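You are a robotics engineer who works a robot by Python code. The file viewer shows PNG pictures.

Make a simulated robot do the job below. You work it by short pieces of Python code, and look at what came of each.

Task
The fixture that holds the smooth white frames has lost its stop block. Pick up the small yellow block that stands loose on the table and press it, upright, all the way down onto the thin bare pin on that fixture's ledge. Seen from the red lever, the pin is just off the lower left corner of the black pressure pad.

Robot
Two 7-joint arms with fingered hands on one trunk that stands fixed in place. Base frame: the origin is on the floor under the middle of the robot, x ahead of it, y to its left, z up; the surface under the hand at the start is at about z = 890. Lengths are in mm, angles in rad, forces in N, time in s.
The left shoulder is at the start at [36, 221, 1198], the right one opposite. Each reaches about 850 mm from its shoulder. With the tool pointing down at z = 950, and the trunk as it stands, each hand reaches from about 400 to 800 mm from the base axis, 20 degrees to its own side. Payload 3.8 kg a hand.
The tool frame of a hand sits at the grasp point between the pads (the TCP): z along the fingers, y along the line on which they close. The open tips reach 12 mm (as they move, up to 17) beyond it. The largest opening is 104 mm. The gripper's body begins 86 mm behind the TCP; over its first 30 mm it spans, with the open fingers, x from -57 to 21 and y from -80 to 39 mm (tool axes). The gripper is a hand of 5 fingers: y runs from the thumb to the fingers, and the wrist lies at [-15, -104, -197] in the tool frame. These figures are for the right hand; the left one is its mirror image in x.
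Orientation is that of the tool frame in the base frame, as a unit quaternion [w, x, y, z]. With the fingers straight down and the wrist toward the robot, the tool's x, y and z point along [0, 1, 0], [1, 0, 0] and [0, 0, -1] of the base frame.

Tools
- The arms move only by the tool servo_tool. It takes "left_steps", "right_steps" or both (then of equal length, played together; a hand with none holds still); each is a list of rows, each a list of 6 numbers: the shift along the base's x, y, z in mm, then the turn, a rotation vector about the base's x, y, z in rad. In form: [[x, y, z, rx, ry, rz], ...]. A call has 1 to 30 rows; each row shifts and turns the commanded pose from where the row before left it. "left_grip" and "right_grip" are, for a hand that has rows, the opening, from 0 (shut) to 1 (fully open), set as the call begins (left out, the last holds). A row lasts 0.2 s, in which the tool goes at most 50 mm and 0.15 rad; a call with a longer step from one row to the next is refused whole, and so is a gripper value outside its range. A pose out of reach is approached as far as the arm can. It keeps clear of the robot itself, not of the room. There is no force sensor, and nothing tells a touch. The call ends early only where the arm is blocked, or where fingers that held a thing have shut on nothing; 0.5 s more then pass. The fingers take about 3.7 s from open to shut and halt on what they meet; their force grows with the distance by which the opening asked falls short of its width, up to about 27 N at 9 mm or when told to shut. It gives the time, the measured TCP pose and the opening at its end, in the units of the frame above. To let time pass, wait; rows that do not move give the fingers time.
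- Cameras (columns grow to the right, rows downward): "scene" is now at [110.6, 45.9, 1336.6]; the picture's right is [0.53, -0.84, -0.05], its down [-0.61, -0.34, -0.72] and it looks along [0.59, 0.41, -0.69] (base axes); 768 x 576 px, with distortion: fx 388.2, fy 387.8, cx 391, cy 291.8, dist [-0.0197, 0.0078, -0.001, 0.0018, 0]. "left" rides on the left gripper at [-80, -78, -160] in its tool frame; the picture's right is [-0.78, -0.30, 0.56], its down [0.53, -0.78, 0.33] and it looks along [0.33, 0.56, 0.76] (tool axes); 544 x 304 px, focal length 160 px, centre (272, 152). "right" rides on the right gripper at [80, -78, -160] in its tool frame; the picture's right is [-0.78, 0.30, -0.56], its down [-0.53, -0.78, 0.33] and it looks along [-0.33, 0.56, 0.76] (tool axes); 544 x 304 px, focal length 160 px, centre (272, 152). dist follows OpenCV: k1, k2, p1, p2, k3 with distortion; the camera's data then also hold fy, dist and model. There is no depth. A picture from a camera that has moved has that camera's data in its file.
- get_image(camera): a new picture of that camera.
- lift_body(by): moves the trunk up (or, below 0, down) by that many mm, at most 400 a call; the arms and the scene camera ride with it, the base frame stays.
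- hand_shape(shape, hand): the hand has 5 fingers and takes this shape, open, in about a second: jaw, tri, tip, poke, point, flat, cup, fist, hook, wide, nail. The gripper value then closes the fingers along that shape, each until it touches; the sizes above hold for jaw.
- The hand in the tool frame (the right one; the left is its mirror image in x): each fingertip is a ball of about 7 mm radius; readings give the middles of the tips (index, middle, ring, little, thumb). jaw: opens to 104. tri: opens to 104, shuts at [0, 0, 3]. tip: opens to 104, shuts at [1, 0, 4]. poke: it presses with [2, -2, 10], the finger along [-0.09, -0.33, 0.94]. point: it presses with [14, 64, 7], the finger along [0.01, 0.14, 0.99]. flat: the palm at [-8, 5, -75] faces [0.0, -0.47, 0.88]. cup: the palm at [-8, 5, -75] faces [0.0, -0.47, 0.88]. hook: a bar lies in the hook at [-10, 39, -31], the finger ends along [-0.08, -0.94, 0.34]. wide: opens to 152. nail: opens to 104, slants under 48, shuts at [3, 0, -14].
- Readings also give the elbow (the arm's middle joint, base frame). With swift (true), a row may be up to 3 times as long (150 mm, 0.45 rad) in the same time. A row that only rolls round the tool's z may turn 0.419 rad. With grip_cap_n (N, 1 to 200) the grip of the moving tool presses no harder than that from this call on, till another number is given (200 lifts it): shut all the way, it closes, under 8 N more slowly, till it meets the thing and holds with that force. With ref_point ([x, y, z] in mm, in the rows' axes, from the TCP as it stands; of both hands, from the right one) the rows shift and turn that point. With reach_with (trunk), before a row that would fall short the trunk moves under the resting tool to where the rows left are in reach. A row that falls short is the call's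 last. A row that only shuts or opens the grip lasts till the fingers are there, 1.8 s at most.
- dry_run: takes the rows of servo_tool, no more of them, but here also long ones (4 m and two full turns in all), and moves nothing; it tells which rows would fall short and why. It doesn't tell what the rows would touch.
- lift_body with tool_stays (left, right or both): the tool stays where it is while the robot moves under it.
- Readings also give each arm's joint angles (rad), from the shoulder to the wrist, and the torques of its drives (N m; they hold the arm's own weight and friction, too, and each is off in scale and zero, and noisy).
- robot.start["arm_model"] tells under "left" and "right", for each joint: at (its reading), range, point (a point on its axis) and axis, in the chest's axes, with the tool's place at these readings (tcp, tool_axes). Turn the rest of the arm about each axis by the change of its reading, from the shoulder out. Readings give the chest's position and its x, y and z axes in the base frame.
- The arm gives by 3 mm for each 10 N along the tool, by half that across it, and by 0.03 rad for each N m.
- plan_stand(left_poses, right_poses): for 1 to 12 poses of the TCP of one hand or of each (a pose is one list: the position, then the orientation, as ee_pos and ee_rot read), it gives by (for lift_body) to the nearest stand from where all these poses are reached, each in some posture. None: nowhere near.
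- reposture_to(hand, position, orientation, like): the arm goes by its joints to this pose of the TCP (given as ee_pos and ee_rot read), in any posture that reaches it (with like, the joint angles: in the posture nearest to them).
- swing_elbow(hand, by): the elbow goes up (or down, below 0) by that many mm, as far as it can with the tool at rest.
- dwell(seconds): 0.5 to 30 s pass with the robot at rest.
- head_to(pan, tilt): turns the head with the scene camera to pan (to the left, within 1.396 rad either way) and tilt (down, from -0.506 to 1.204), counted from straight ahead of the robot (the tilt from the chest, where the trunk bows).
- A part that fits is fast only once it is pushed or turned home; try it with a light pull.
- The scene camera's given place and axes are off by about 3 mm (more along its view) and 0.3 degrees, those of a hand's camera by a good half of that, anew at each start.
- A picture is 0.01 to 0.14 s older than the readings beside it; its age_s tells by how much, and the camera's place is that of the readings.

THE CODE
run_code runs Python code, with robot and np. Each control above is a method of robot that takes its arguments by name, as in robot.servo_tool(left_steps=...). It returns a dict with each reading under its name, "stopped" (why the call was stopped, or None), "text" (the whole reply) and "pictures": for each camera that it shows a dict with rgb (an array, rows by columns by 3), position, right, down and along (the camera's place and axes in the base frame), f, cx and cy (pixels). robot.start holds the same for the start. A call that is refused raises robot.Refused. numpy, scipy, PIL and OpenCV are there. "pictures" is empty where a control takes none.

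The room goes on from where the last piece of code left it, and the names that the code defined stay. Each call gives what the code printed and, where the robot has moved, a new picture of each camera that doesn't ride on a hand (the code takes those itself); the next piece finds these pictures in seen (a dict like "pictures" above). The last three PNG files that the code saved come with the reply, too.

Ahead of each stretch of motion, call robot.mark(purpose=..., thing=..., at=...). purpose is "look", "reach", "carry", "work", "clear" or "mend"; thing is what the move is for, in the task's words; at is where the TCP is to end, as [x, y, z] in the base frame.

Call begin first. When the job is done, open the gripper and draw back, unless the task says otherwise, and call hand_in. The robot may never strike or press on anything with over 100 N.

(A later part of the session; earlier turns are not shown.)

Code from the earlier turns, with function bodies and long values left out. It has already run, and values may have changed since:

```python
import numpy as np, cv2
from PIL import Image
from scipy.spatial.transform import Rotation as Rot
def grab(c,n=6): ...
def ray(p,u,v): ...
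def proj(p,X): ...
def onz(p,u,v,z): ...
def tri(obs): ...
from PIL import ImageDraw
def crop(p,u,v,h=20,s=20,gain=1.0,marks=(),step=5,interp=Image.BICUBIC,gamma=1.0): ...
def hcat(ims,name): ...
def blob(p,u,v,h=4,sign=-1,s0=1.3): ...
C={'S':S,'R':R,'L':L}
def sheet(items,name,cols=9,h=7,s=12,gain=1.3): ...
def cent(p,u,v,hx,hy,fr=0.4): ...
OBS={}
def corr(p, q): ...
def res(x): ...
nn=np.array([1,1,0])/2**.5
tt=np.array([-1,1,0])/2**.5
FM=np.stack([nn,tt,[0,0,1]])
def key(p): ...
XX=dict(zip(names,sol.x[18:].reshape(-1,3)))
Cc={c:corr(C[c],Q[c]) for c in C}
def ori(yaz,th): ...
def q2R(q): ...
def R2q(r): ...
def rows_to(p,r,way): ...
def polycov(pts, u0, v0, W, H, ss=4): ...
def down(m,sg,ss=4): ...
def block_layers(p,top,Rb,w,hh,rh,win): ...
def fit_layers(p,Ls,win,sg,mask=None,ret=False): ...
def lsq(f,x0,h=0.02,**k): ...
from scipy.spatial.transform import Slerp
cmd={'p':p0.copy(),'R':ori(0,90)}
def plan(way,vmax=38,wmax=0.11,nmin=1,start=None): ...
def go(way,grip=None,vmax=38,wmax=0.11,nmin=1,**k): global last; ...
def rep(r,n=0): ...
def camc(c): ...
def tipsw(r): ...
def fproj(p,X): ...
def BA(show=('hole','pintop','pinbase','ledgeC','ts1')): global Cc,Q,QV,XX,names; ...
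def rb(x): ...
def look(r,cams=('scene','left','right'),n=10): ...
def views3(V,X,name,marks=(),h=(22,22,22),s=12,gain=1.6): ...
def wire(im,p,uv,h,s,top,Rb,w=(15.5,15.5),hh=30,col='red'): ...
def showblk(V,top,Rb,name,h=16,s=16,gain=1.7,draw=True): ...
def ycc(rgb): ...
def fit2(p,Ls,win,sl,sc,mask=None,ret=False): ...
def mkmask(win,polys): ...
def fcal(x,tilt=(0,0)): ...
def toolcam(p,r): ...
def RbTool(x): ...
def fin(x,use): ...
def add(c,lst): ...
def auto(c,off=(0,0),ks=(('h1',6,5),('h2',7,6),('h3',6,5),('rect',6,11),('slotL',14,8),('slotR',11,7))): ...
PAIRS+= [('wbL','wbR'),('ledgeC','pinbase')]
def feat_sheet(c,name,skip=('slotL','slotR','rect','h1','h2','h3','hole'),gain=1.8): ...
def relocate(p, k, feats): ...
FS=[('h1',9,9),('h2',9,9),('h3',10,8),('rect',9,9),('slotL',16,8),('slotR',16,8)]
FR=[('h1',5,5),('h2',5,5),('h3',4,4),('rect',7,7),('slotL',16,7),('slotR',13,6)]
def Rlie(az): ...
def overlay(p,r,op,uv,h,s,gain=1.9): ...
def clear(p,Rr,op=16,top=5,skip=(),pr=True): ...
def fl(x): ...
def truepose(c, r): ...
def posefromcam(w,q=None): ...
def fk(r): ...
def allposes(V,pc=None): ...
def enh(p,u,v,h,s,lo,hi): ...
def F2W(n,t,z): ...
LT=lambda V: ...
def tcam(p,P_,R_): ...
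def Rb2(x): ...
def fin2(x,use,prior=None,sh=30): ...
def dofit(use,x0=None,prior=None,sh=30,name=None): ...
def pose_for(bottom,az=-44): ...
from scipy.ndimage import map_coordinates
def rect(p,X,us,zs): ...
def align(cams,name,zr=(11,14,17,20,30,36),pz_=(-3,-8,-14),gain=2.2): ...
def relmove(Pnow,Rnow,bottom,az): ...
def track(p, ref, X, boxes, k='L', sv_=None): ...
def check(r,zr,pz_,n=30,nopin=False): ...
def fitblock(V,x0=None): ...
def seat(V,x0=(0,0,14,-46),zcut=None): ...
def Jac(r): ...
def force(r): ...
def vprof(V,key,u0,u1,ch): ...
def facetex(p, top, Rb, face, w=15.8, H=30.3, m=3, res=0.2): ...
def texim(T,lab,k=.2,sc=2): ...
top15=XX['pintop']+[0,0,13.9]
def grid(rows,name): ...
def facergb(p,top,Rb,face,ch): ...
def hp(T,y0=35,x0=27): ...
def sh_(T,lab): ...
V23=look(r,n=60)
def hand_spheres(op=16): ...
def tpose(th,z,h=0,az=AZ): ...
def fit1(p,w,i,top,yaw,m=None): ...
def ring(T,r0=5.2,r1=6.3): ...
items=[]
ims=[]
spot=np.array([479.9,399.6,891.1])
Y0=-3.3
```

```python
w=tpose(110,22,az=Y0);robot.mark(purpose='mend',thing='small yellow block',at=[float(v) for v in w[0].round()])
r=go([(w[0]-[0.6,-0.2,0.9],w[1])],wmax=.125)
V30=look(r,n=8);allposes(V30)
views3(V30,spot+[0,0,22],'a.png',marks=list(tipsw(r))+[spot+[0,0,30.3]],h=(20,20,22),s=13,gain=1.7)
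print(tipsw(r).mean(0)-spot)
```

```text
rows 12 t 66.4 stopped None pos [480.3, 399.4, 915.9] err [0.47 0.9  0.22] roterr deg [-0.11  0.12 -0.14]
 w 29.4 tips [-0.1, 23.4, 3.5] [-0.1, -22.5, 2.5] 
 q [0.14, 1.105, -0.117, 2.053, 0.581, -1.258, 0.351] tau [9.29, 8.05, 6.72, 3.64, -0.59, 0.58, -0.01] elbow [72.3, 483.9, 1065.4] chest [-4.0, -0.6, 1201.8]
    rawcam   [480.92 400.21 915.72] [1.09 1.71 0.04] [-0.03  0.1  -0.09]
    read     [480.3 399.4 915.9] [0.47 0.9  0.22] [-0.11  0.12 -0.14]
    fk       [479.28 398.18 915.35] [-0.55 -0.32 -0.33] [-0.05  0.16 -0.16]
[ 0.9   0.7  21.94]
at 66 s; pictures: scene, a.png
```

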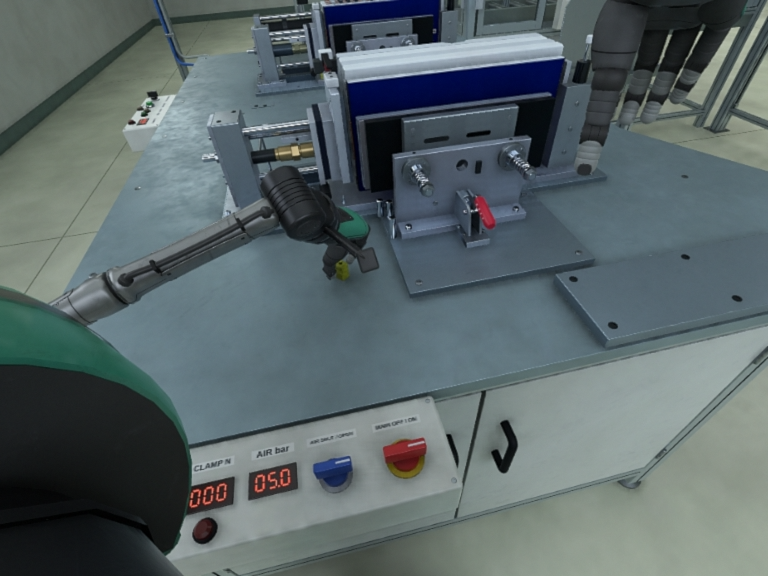

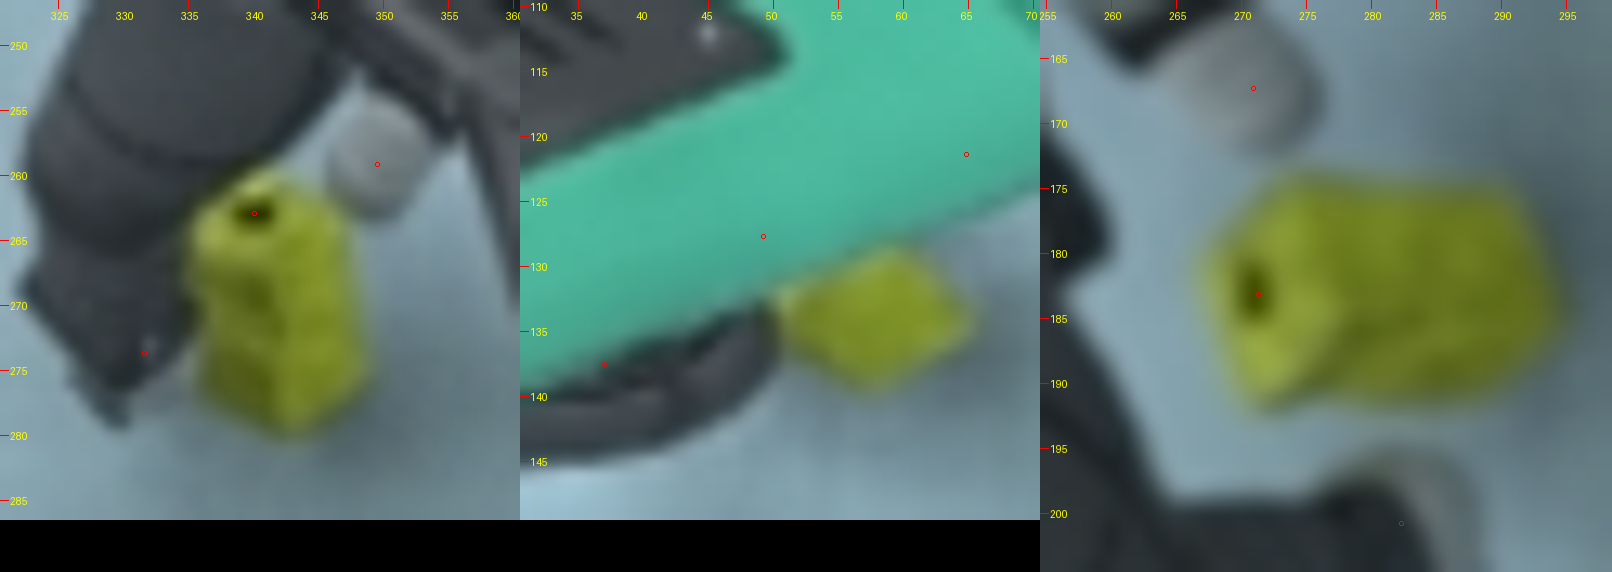

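```python
robot.mark(purpose='mend',thing='small yellow block',at=[479,400,916])
r=robot.servo_tool(left_steps=[[0]*6],left_grip=0.0,grip_cap_n=6);rep(r,1)
Va=look(r,cams=('left',),n=6)
def yawed(d,dz):
    Z=Rot.from_euler('z',d,degrees=True);return spot+Z.apply(cmd['p']-spot)+[0,0,dz],Z*cmd['R']
if r['left_grip_width']>8:
    r=go([yawed(-15,4),yawed(-95,4),yawed(-110,0)],wmax=.125)
    Vb=look(r,n=6);allposes(Vb)
    hcat([crop(Va['left'],282,184,24,12,2.0),crop(Vb['left'],282,184,24,12,2.0)],'c.png')
    views3(Vb,spot+[0,0,18],'a.png',marks=[spot+[0,0,30.3]],h=(20,20,22),s=13,gain=1.7)
```

```text
rows 1 t 67.8 stopped None pos [480.2, 399.1, 916.0] err [0.37 0.6  0.32] roterr deg [-0.11  0.12 -0.14]
 w 11.9 tips [-1.0, 11.9, 3.7] [-0.6, -15.8, 2.5] 
 q [0.14, 1.105, -0.115, 2.053, 0.581, -1.258, 0.351] tau [8.89, 8.48, 7.11, 3.52, -0.57, 0.62, -0.05] elbow [72.3, 483.9, 1065.4] chest [-4.2, -0.5, 1201.8]
rows 20 t 72.3 stopped None pos [478.8, 400.0, 914.9] err [-0.09 -0.04 -0.78] roterr deg [-0.2   0.18  0.06]
 w 11.4 tips [-1.0, 11.9, 3.7] [-0.6, -15.8, 2.5] 
 q [0.658, 1.005, -0.321, 1.265, 1.758, -1.724, -2.077] tau [11.62, 9.03, 6.14, 4.24, 0.84, 0.23, 0.03] elbow [149.4, 462.4, 1076.3] chest [-4.1, -0.4, 1201.8]
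    rawcam   [478.89 400.79 914.1 ] [-0.    0.74 -1.58] [-0.24  0.04 -0.08]
    read     [478.8 400.  914.9] [-0.09 -0.04 -0.78] [-0.2   0.18  0.06]
    fk       [478.37 399.61 915.12] [-0.53 -0.43 -0.56] [-0.38  0.07 -0.01]
at 72 s; pictures: scene, c.png, a.png
```

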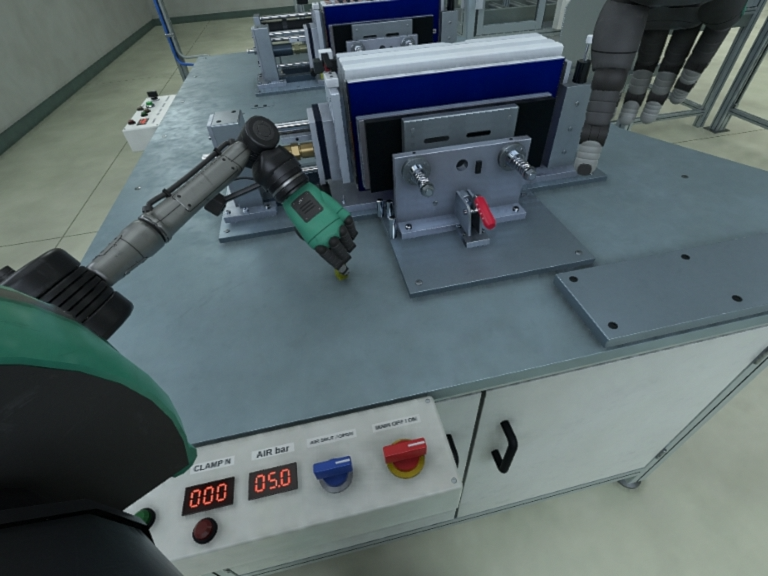

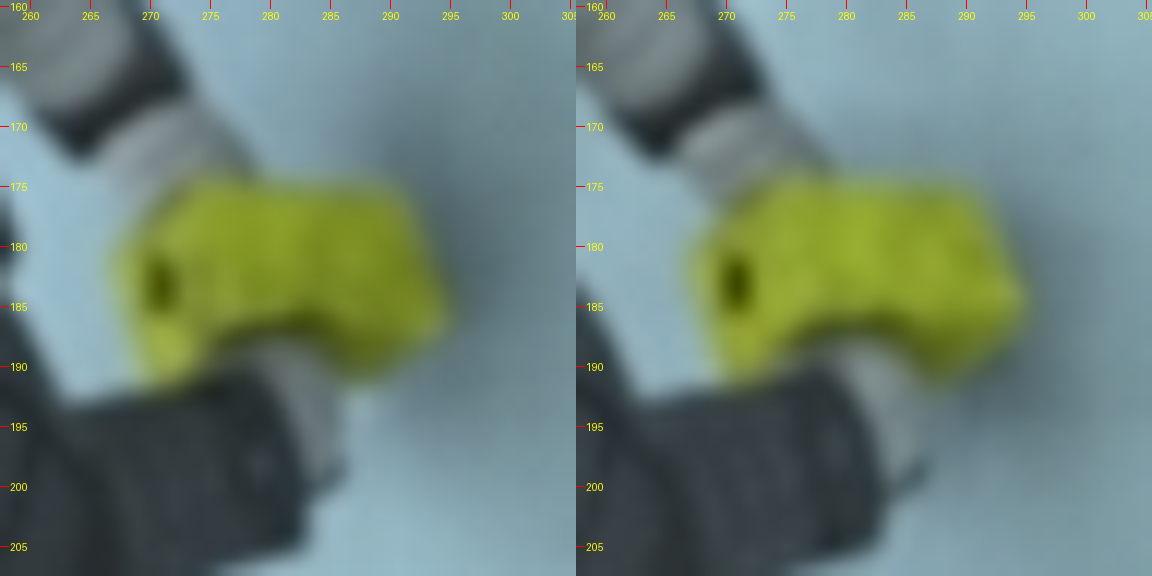

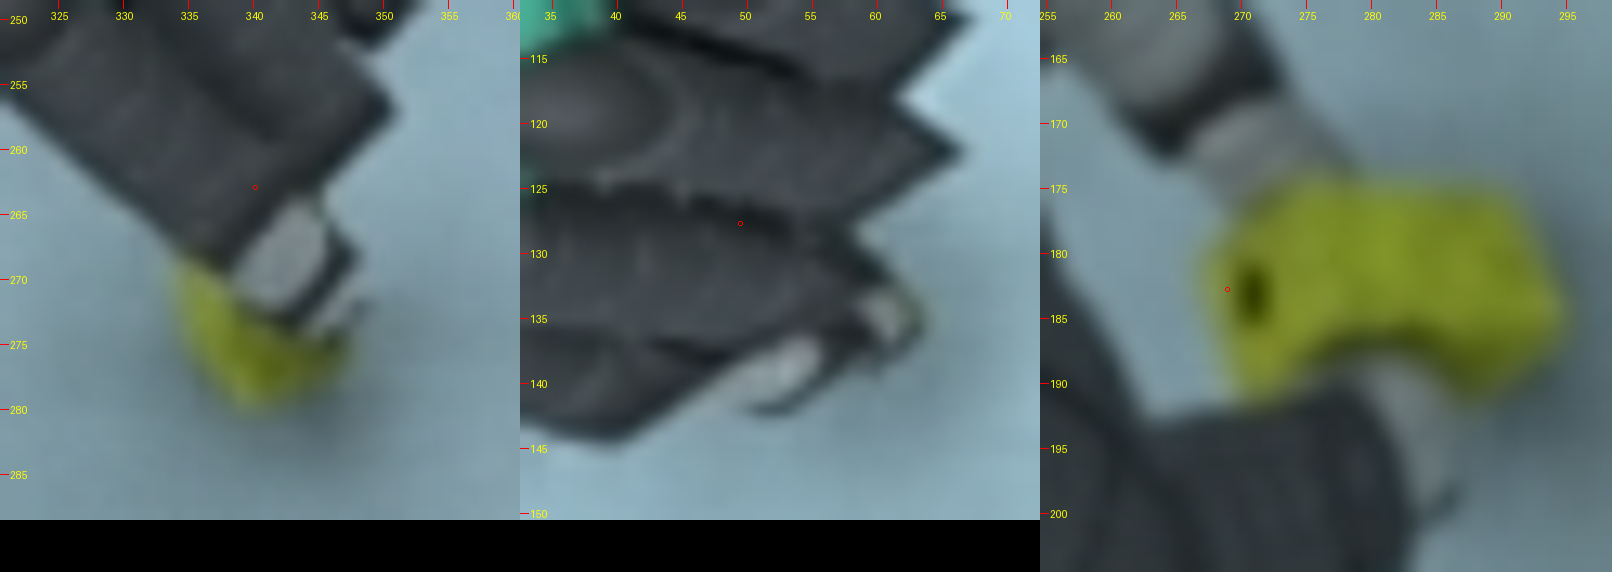

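```python
spot=np.array([478.5,399.8,891.1]);Y1=Y0-110+90
way=[tpose(112,32,az=Y1-84),tpose(124,40,az=Y1-45),tpose(137,32,az=Y1-6),tpose(139,23.6,az=Y1)]
robot.mark(purpose='reach',thing='small yellow block',at=[float(v) for v in way[-1][0].round()])
r=robot.servo_tool(left_steps=[[0]*6],left_grip=0.31);rep(r,1)
r=go(way,vmax=12,wmax=.125)
V31=look(r,n=20);allposes(V31)
views3(V31,spot+[0,0,18],'a.png',marks=list(tipsw(r))+[spot+[0,0,30.3]],h=(20,20,22),s=13,gain=1.7)
Image.fromarray(V31['left']['rgb'].astype(np.uint8)).resize((1632,912),Image.BICUBIC).save('l.png')
```

```text
rows 1 t 74.0 stopped None pos [479.2, 400.0, 915.3] err [ 0.31 -0.04 -0.38] roterr deg [-0.22  0.18  0.18]
 w 29.7 tips [-1.5, 24.0, 5.1] [-0.1, -25.3, 3.3] 
 q [0.66, 1.005, -0.321, 1.265, 1.756, -1.724, -2.073] tau [12.0, 8.97, 5.76, 3.35, 0.84, 0.1, -0.03] elbow [149.4, 462.4, 1076.3] chest [-4.2, -0.4, 1201.8]
rows 17 t 78.1 stopped None pos [477.1, 396.6, 918.7] err [-0.85 -0.4   1.57] roterr deg [-0.02  0.16  0.15]
 w 29.7 tips [-1.5, 24.0, 5.1] [-0.1, -25.3, 3.3] 
 q [-0.093, 0.843, -0.012, 2.201, 0.065, -1.14, -0.145] tau [6.75, 6.13, 5.79, 5.34, -0.74, 0.64, 0.03] elbow [30.3, 437.3, 1003.2] chest [-4.3, -0.4, 1202.2]
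    rawcam   [477.92 397.35 917.75] [-0.03  0.36  0.63] [-0.01  0.3  -0.  ]
    read     [477.1 396.6 918.7] [-0.85 -0.4   1.57] [-0.02  0.16  0.15]
    fk       [477.16 396.34 918.37] [-0.79 -0.65  1.24] [-0.02  0.2   0.12]
at 78 s; pictures: scene, a.png, l.png
```

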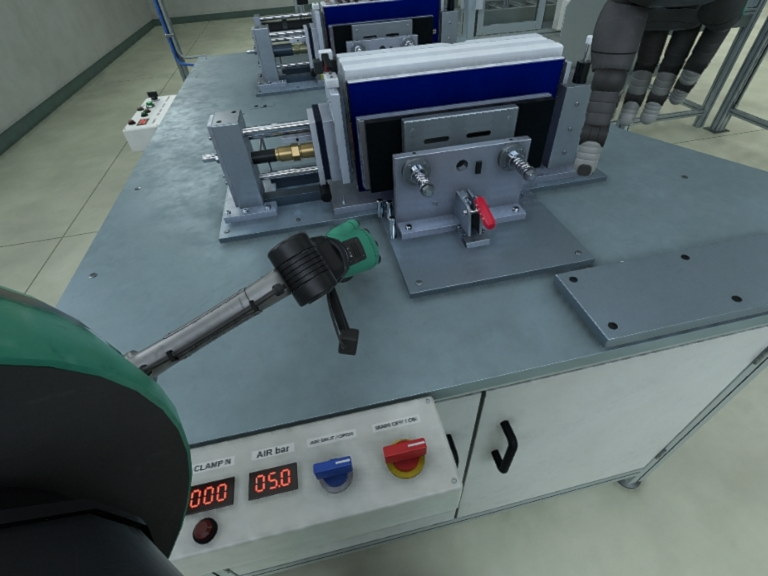

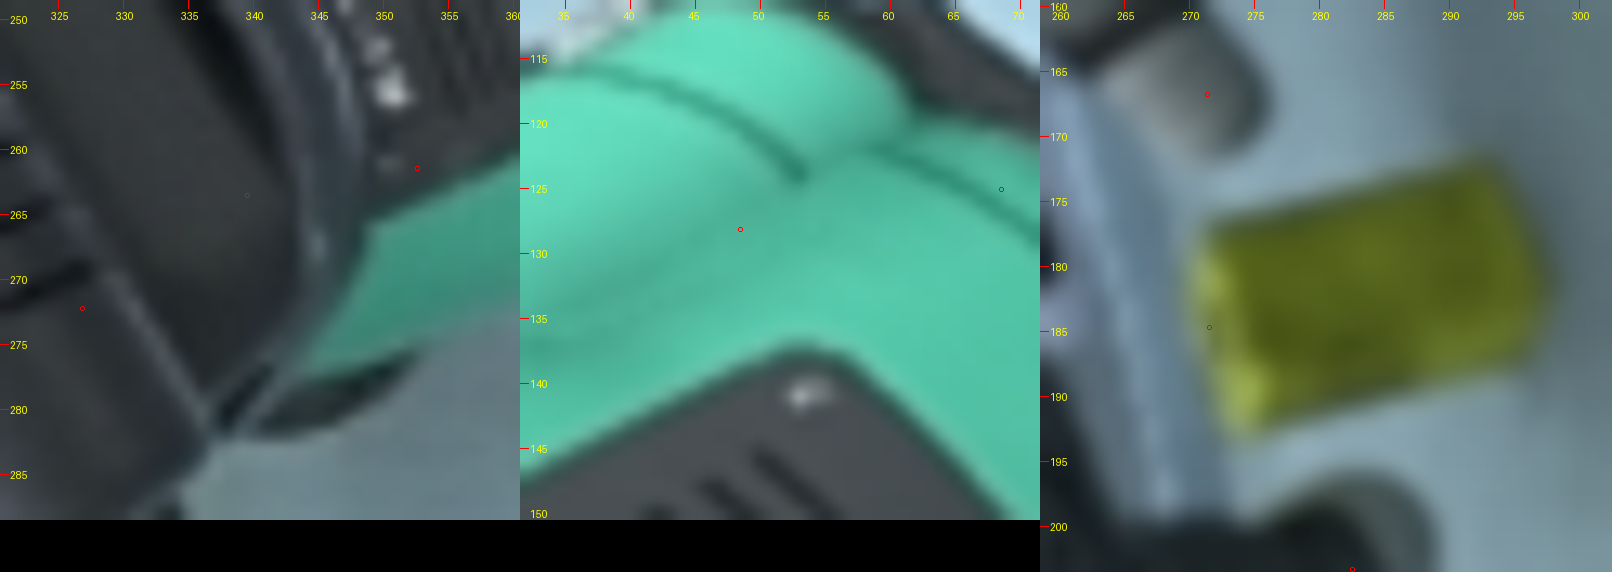

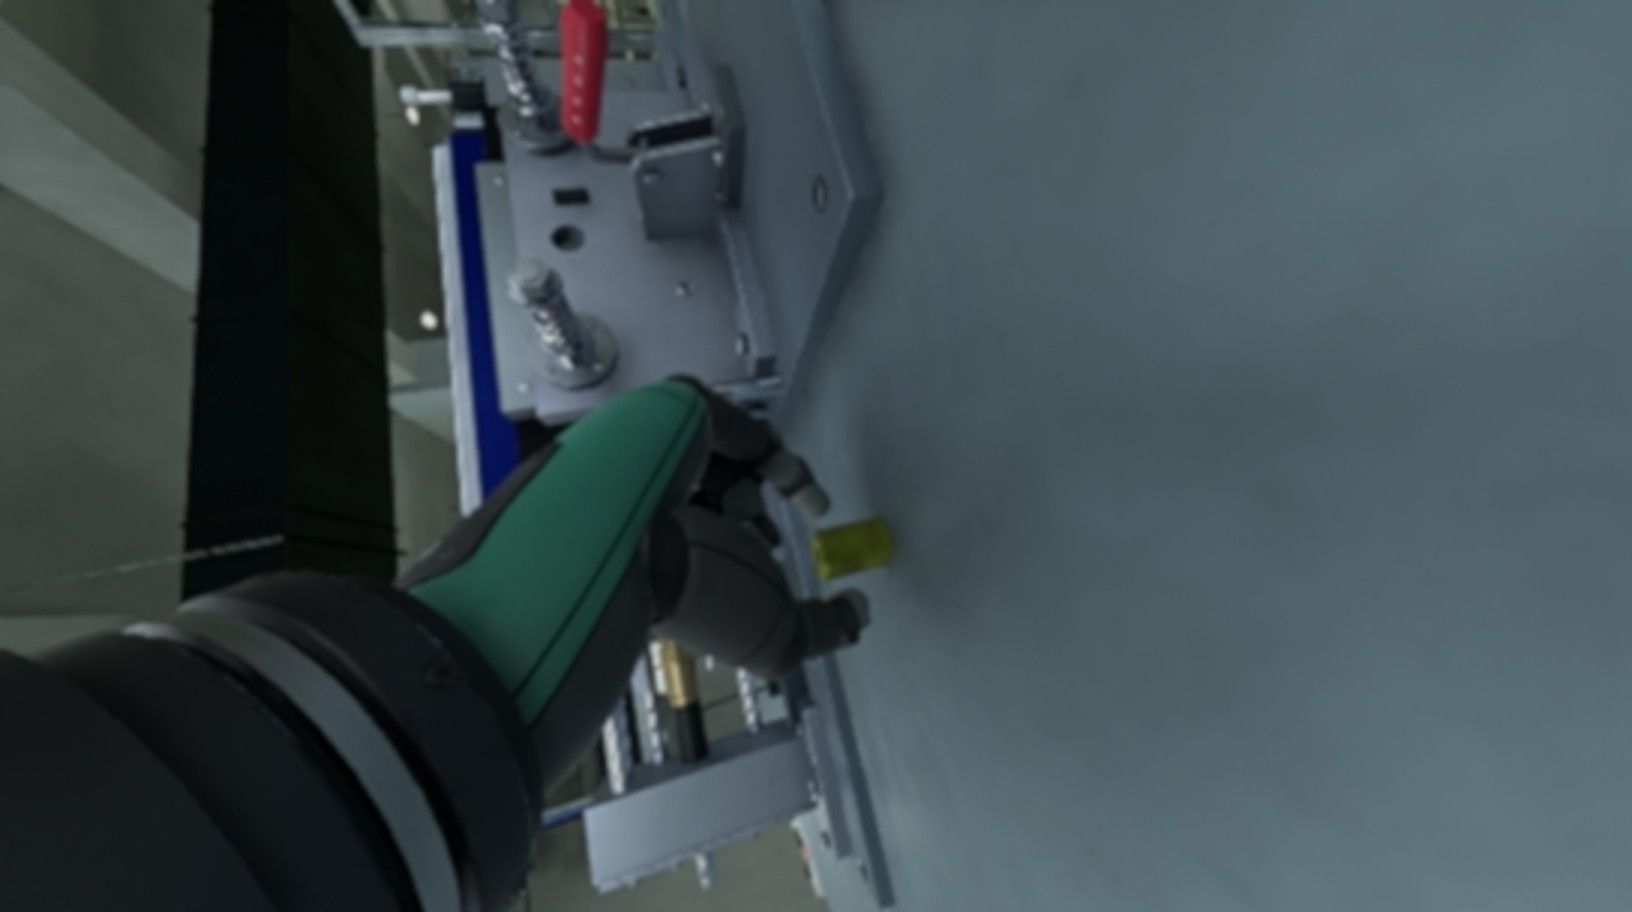

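```python
r=robot.servo_tool(left_steps=[[0]*6],left_grip=0.0,grip_cap_n=7);rep(r,1)
Va=look(r,cams=('left',),n=10)
RbT=ori(0,139).inv();botT=RbT.apply([-0.4,3.0,-27.1])
ph,Rf=pose_for(XX['pintop']+[0,0,9],az=-44);print(ph,clear(ph,Rf,16,3),clear(ph-[0,0,25],Rf,14,3))
robot.mark(purpose='carry',thing='small yellow block',at=[float(v) for v in ph.round()])
sl=Slerp([0,1],Rot.concatenate([cmd['R'],Rf]))
way=[(cmd['p']+nn*5+[0,0,14],sl(.03)),(ph-nn*70+tt*6+[0,0,-2],sl(.9)),(ph-[0.8,0,0],Rf)]
p_,R_=cmd['p'].copy(),cmd['R'];worst=[]
for row in plan(way,18,.07):
    p_=p_+row[:3];R_=Rot.from_rotvec(row[3:])*R_;worst.append(clear(p_,R_,16,1)[0])
print(worst)
if r['left_grip_width']>8 and min(worst)[0]>3:
    r=go(way,vmax=18,wmax=.07)
    V32=check(r,(10,13,16,19),(-3,-8,-14))
    hcat([crop(V31['left'],282,184,20,12,2.0),crop(Va['left'],282,184,20,12,2.0),crop(V32['left'],282,184,20,12,2.0)],'c.png')
    wl2=(266,167,35,27);x32=fitblock(V32,np.array([-0.5,2.3,-5,0,0,0]))
```

```text
rows 1 t 79.6 stopped None pos [477.0, 396.5, 918.7] err [-0.95 -0.5   1.57] roterr deg [-0.02  0.16  0.15]
 w 16.4 tips [-0.9, 11.7, 3.6] [0.4, -15.9, 1.2] 
 q [-0.094, 0.843, -0.012, 2.203, 0.066, -1.14, -0.147] tau [7.05, 6.64, 5.32, 5.26, -0.66, 0.71, -0.02] elbow [30.3, 437.3, 1003.2] chest [-4.3, -0.5, 1202.2]
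[638.36 513.54 969.54] [(5.6, 'whitebar', 'index'), (11.2, 'padback', 'ring'), (11.5, 'padback', 'middle')] [(0.3, 'stud', 'thumb'), (8.9, 'whitebar', 'index'), (11.2, 'padback', 'ring')]
[(25.7, 'table', 'index'), (32.2, 'table', 'index'), (37.6, 'table', 'thumb'), (43.6, 'table', 'index'), (49.7, 'table', 'index'), (55.5, 'table', 'index'), (55.7, 'post3', 'index'), (52.2, 'post3', 'index'), (48.9, 'vplate', 'index'), (46.8, 'vplate', 'index'), (39.1, 'stud', 'thumb'), (28.0, 'stud', 'thumb'), (20.3, 'stud', 'thumb'), (14.9, 'whitebar', 'index'), (6.1, 'whitebar', 'index')]
rows 15 t 83.3 stopped None pos [636.9, 511.8, 968.3] err [-0.66 -1.74 -1.24] roterr deg [ 0.08 -0.14 -0.05]
 w 16.3 tips [-0.9, 11.7, 3.6] [0.4, -15.9, 1.2] 
 q [0.583, 0.998, -0.276, 1.407, 0.988, -0.724, -1.049] tau [12.15, 9.57, 6.75, 4.55, 0.03, 1.19, 0.02] elbow [140.3, 460.7, 1068.6] chest [-4.4, -0.5, 1202.2]
track L 14.6 [0.26 1.6  0.35] [ 0.06 -0.04 -0.  ] res [-0.04 -0.21  0.13  0.16 -0.26 -0.01 -0.11 -0.13  0.05  0.03  0.22  0.87]
track S 0.3 [-0.   -0.06  0.07] [ 0.01 -0.   -0.  ] res [ 0.03  0.04  0.01 -0.01 -0.02 -0.01  0.03 -0.01 -0.05 -0.01]
    located  [637.48 513.19 969.34] [-0.08 -0.35 -0.2 ] [ 0.13 -0.16 -0.09]
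    rawcam   [637.34 511.73 969.3 ] [-0.22 -1.81 -0.24] [ 0.15 -0.13 -0.03]
    read     [636.9 511.8 968.3] [-0.66 -1.74 -1.24] [ 0.08 -0.14 -0.05]
    fk       [636.49 511.61 968.72] [-1.07 -1.93 -0.82] [ 0.07 -0.14 -0.  ]
az 22.7
  z 10 [-9.6 9.1] c -0.29 | [-11.6 15.1] c 1.76 | [-10.5 10.2] c -0.15
  z 13 [-10.3 9.2] c -0.57 | [-12.2 16.9] c 2.38 | [-11.2 10.1] c -0.56
  z 16 [-10.3 9.1] c -0.60 | [-12.1 15.0] c 1.41 | [-11.2 10.1] c -0.56
  z 19 [-10.2 9.1] c -0.54 | [-12.0 13.9] c 0.93 | [-11.0 10.0] c -0.53
  pin -3 0.51 width 3.1
  pin -8 0.13 width 3.4
  pin -14 1.13 width 3.2
az 41.8
  z 10 [-9.6 8.2] c -0.72 | [-9.9 8.6] c -0.68 | [-9.9 8.5] c -0.72
  z 13 [-9.6 8.2] c -0.69 | [-10.5 8.4] c -1.07 | [-10.0 8.5] c -0.76
  z 16 [-9.6 8.2] c -0.67 | [-10.4 8.4] c -0.97 | [-9.9 8.4] c -0.74
  z 19 [-9.4 8.1] c -0.65 | [-10.7 8.5] c -1.08 | [-9.9 8.3] c -0.78
  pin -3 0.19 width 4.1
  pin -8 0.15 width 2.9
  pin -14 -0.39 width 4.4
pin top in hand frame [ -0.03   3.11 -35.97] up [ 0.02  1.21 57.29]
[-1.01  2.3  -5.42 -1.97  3.46  0.58 -0.   -0.   -0.09 -0.02] rms 1.82 sd [0.18 0.03 0.14 1.22 1.48 0.63] bottom [ -1.23   3.61 -27.08]
[-1.05  2.48 -5.43 -2.39  2.86  0.81 -0.   -0.   -0.   -0.  ] rms 1.82 sd [0.27 0.69 0.27 1.02 1.71 0.61] bottom [ -1.36   3.57 -27.1 ]
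at 83 s; pictures: scene, a.png, c.png, b.png
```

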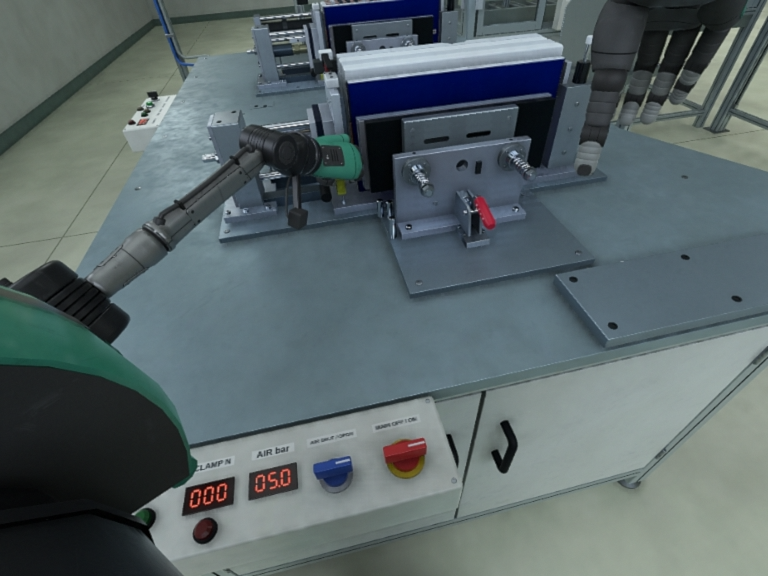

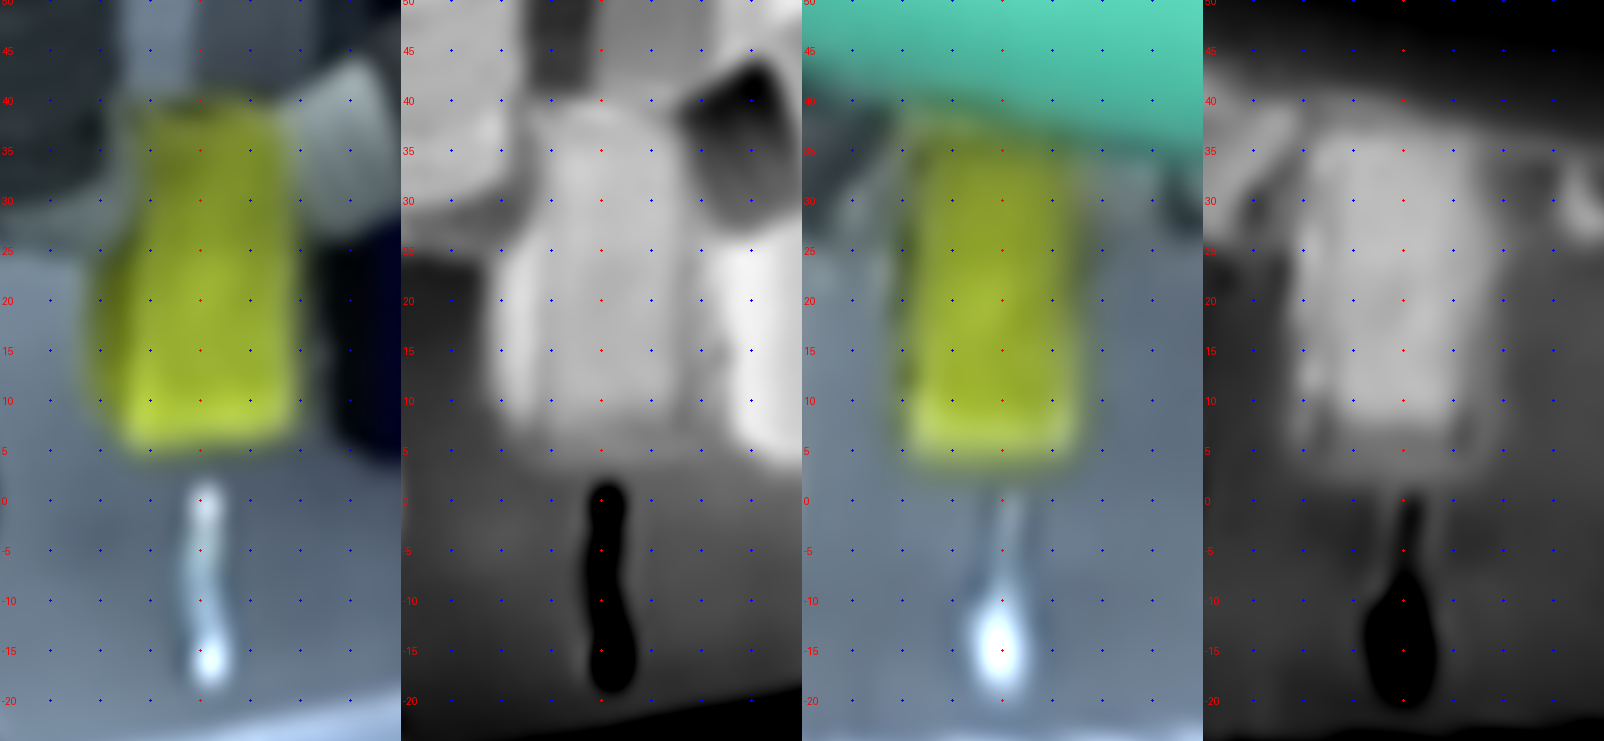

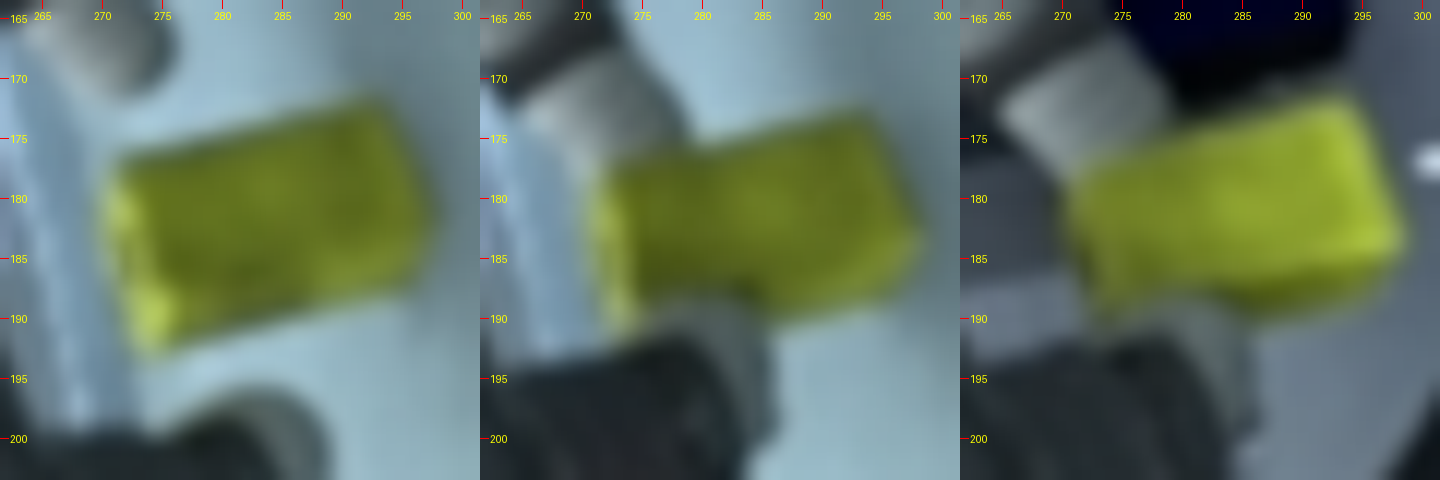

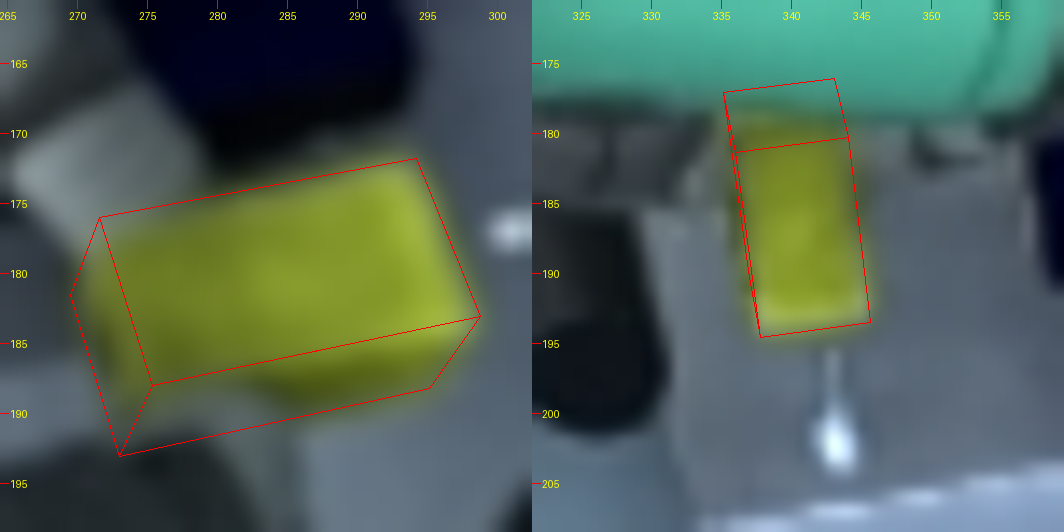

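```python
robot.mark(purpose='carry',thing='small yellow block',at=[638,512,963])
r=go([(cmd['p']-tt*1.05-nn*0.5+[0,0,-6.8],cmd['R'])],vmax=4);force(r)
V33=check(r,(3,6,9,12),(-9,-14));x33=fitblock(V33,x32)
```

```text
rows 3 t 84.2 stopped None pos [638.3, 511.8, 962.6] err [ 0.35 -0.64 -0.14] roterr deg [ 0.1  -0.02  0.11]
 w 16.3 tips [-0.9, 11.7, 3.6] [0.4, -15.9, 1.2] 
 q [0.581, 0.99, -0.281, 1.396, 0.983, -0.712, -1.052] tau [11.91, 8.94, 6.9, 4.34, 0.09, 1.16, -0.06] elbow [141.9, 462.5, 1064.7] chest [-4.2, -0.4, 1202.2]
force on hand (n,t,z) [ 0.59  0.45 -0.11]
track L 9.2 [-0.49 -0.29  0.13] [ 0.02 -0.12 -0.02] res [ 0.11 -0.19  0.04  0.35 -0.29  0.19 -0.01 -0.01  0.04  0.   -0.14 -0.24]
track S 0.3 [-0.01 -0.09  0.21] [ 0.  0. -0.] res [ 0.03  0.02 -0.05 -0.04 -0.02 -0.02 -0.    0.02  0.04  0.01]
    located  [638.82 512.94 962.99] [0.87 0.5  0.25] [ 0.22 -0.36 -0.03]
    rawcam   [638.39 513.39 962.26] [ 0.44  0.94 -0.48] [ 0.23 -0.25  0.  ]
    read     [638.3 511.8 962.6] [ 0.35 -0.64 -0.14] [ 0.1  -0.02  0.11]
    fk       [637.66 511.93 962.48] [-0.29 -0.51 -0.26] [ 0.08 -0.13  0.11]
az 23.0
  z 3 [-8.5 9.6] c 0.50 | [-10.6 0.5] c -5.06 | [-9.3 10.2] c 0.48
  z 6 [-9.4 9.8] c 0.21 | [-11.3 26.9] c 7.81 | [-10.3 10.6] c 0.17
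  z 9 [-9.5 9.7] c 0.11 | [-11.2 17.4] c 3.13 | [-10.3 10.6] c 0.15
  z 12 [-9.5 9.7] c 0.06 | [-11.1 16.1] c 2.48 | [-10.2 10.6] c 0.17
  pin -9 -0.15 width 3.2
  pin -14 -0.33 width 3.3
az 41.8
  z 3 [-8.9 8.9] c -0.01 | [-10.0 9.0] c -0.48 | [-9.3 9.1] c -0.07
  z 6 [-8.9 9.0] c 0.03 | [-9.6 8.9] c -0.35 | [-9.2 9.2] c 0.00
  z 9 [-9.0 9.0] c 0.01 | [-9.2 8.8] c -0.22 | [-9.1 9.2] c 0.04
  z 12 [-8.9 8.9] c -0.00 | [-9.0 9.0] c -0.03 | [-9.1 9.2] c 0.05
  pin -9 0.07 width 3.3
  pin -14 -0.61 width 4.2
pin top in hand frame [ -1.2    2.38 -29.62] up [ 0.11  1.41 57.28]
[-1.06  2.3  -5.43 -0.19  1.58  0.84  0.    0.   -0.01 -0.04] rms 2.19 sd [0.23 0.03 0.16 1.52 1.7  0.79] bottom [ -1.38   2.9  -27.12]
[-0.65  3.64 -5.87 -0.94 -0.46  1.22 -0.   -0.   -0.01  0.  ] rms 2.18 sd [0.35 0.81 0.31 1.47 1.86 0.81] bottom [ -1.12   3.46 -27.56]
at 84 s; pictures: scene, a.png, b.png
```

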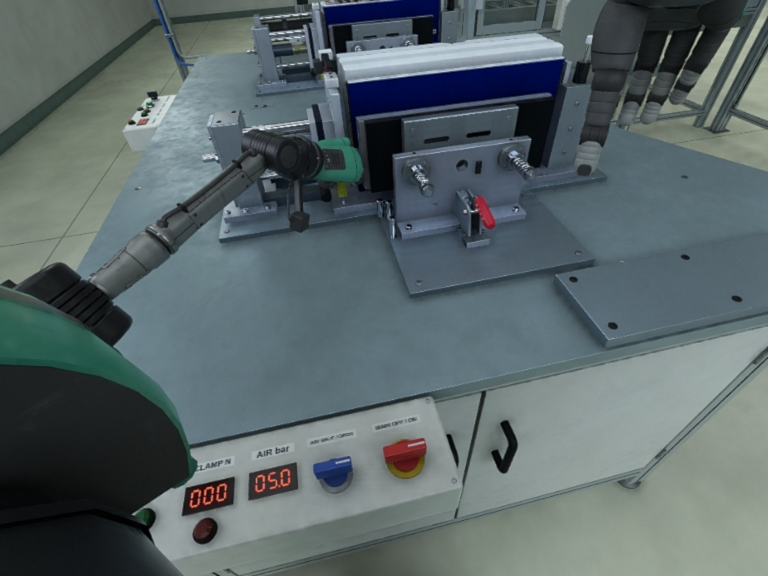

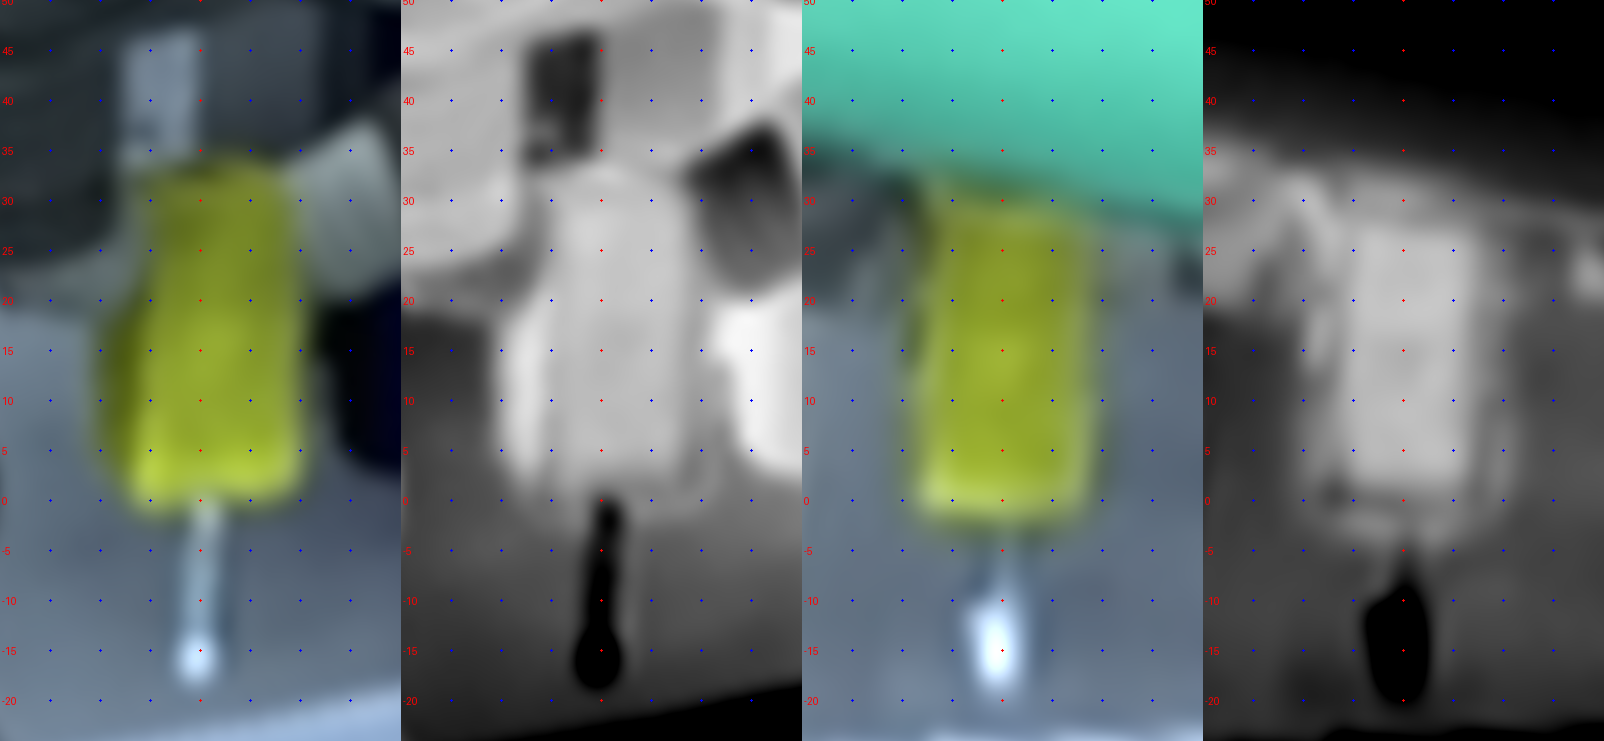

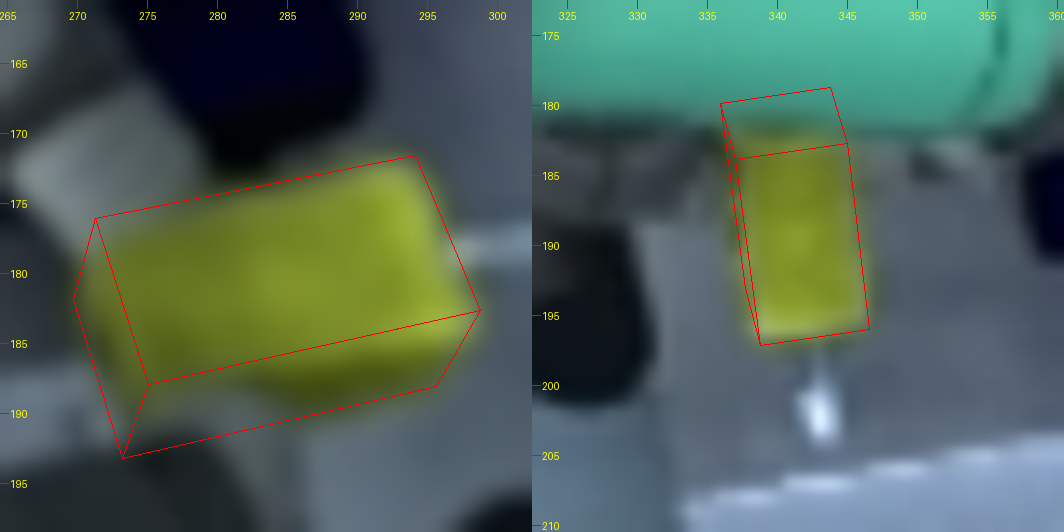

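```python
tau0=np.mean([V['r']['left_joint torques'] for V in(V32,V33)],0)
robot.mark(purpose='work',thing='small yellow block onto the thin bare pin',at=[638,512,944])
r=go([(cmd['p']-nn*0.3+[0,0,-7.5],cmd['R'])],vmax=2.5);force(r)
V34=check(r,(-3,0,3,6),(-14,),nopin=True)
hcat([crop(V33['left'],286,184,24,13,2.2),crop(V34['left'],286,184,24,13,2.2)],'c.png')
```

```text
rows 4 t 85.4 stopped None pos [639.5, 512.4, 955.9] err [1.76 0.17 0.66] roterr deg [ 0.08 -0.14 -0.05]
 w 16.3 tips [-0.9, 11.7, 3.6] [0.4, -15.9, 1.2] 
 q [0.578, 0.981, -0.286, 1.384, 0.983, -0.698, -1.061] tau [12.2, 8.88, 6.83, 4.13, -0.07, 1.17, -0.04] elbow [140.2, 458.8, 1063.1] chest [-4.3, -0.5, 1202.2]
force on hand (n,t,z) [-1.25  0.31  0.62]
track L 15.3 [ 0.25  0.18 -0.75] [-0.03 -0.09  0.01] res [ 0.24 -0.31 -0.45  0.17 -0.55  0.17 -0.05  0.03  0.4  -0.07]
track S 0.1 [-0.   -0.07  0.14] [0.01 0.   0.01] res [ 0.02 -0.03  0.    0.02 -0.01 -0.   -0.    0.01]
    located  [639.26 512.87 955.96] [1.53 0.64 0.72] [ 0.15 -0.29 -0.04]
    rawcam   [640.01 512.75 955.65] [2.28 0.52 0.41] [ 0.12 -0.19 -0.04]
    read     [639.5 512.4 955.9] [1.76 0.17 0.66] [ 0.08 -0.14 -0.05]
    fk       [638.7  511.27 955.66] [ 0.97 -0.96  0.42] [ 0.05 -0.15  0.01]
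az 23.0
  z -3 [-8.7 10.3] c 0.80 | [-9.8 10.5] c 0.32 | [-9.1 10.8] c 0.84
  z 0 [-9.0 10.6] c 0.79 | [-10.0 9.9] c -0.05 | [-9.5 11.0] c 0.75
  z 3 [-9.0 10.8] c 0.92 | [-9.8 24.4] c 7.30 | [-9.4 11.5] c 1.07
  z 6 [-8.9 10.9] c 1.03 | [-10.0 12.5] c 1.24 | [-9.4 12.3] c 1.46
  pin -14 -0.7 width 5.0
az 41.8
  z -3 [-8.8 9.4] c 0.33 | [-8.9 9.4] c 0.23 | [-9.1 9.7] c 0.33
  z 0 [-8.8 9.4] c 0.31 | [-9.1 9.6] c 0.24 | [-9.0 9.8] c 0.38
  z 3 [-8.8 9.3] c 0.25 | [-9.1 9.7] c 0.32 | [-8.9 9.6] c 0.35
  z 6 [-8.7 9.1] c 0.22 | [-9.3 10.0] c 0.32 | [-8.9 9.5] c 0.31
  pin -14 -0.63 width 4.1
pin top in hand frame [ -1.56   2.34 -22.58] up [ 0.1   1.31 57.29]
at 85 s; pictures: scene, a.png, c.png
```

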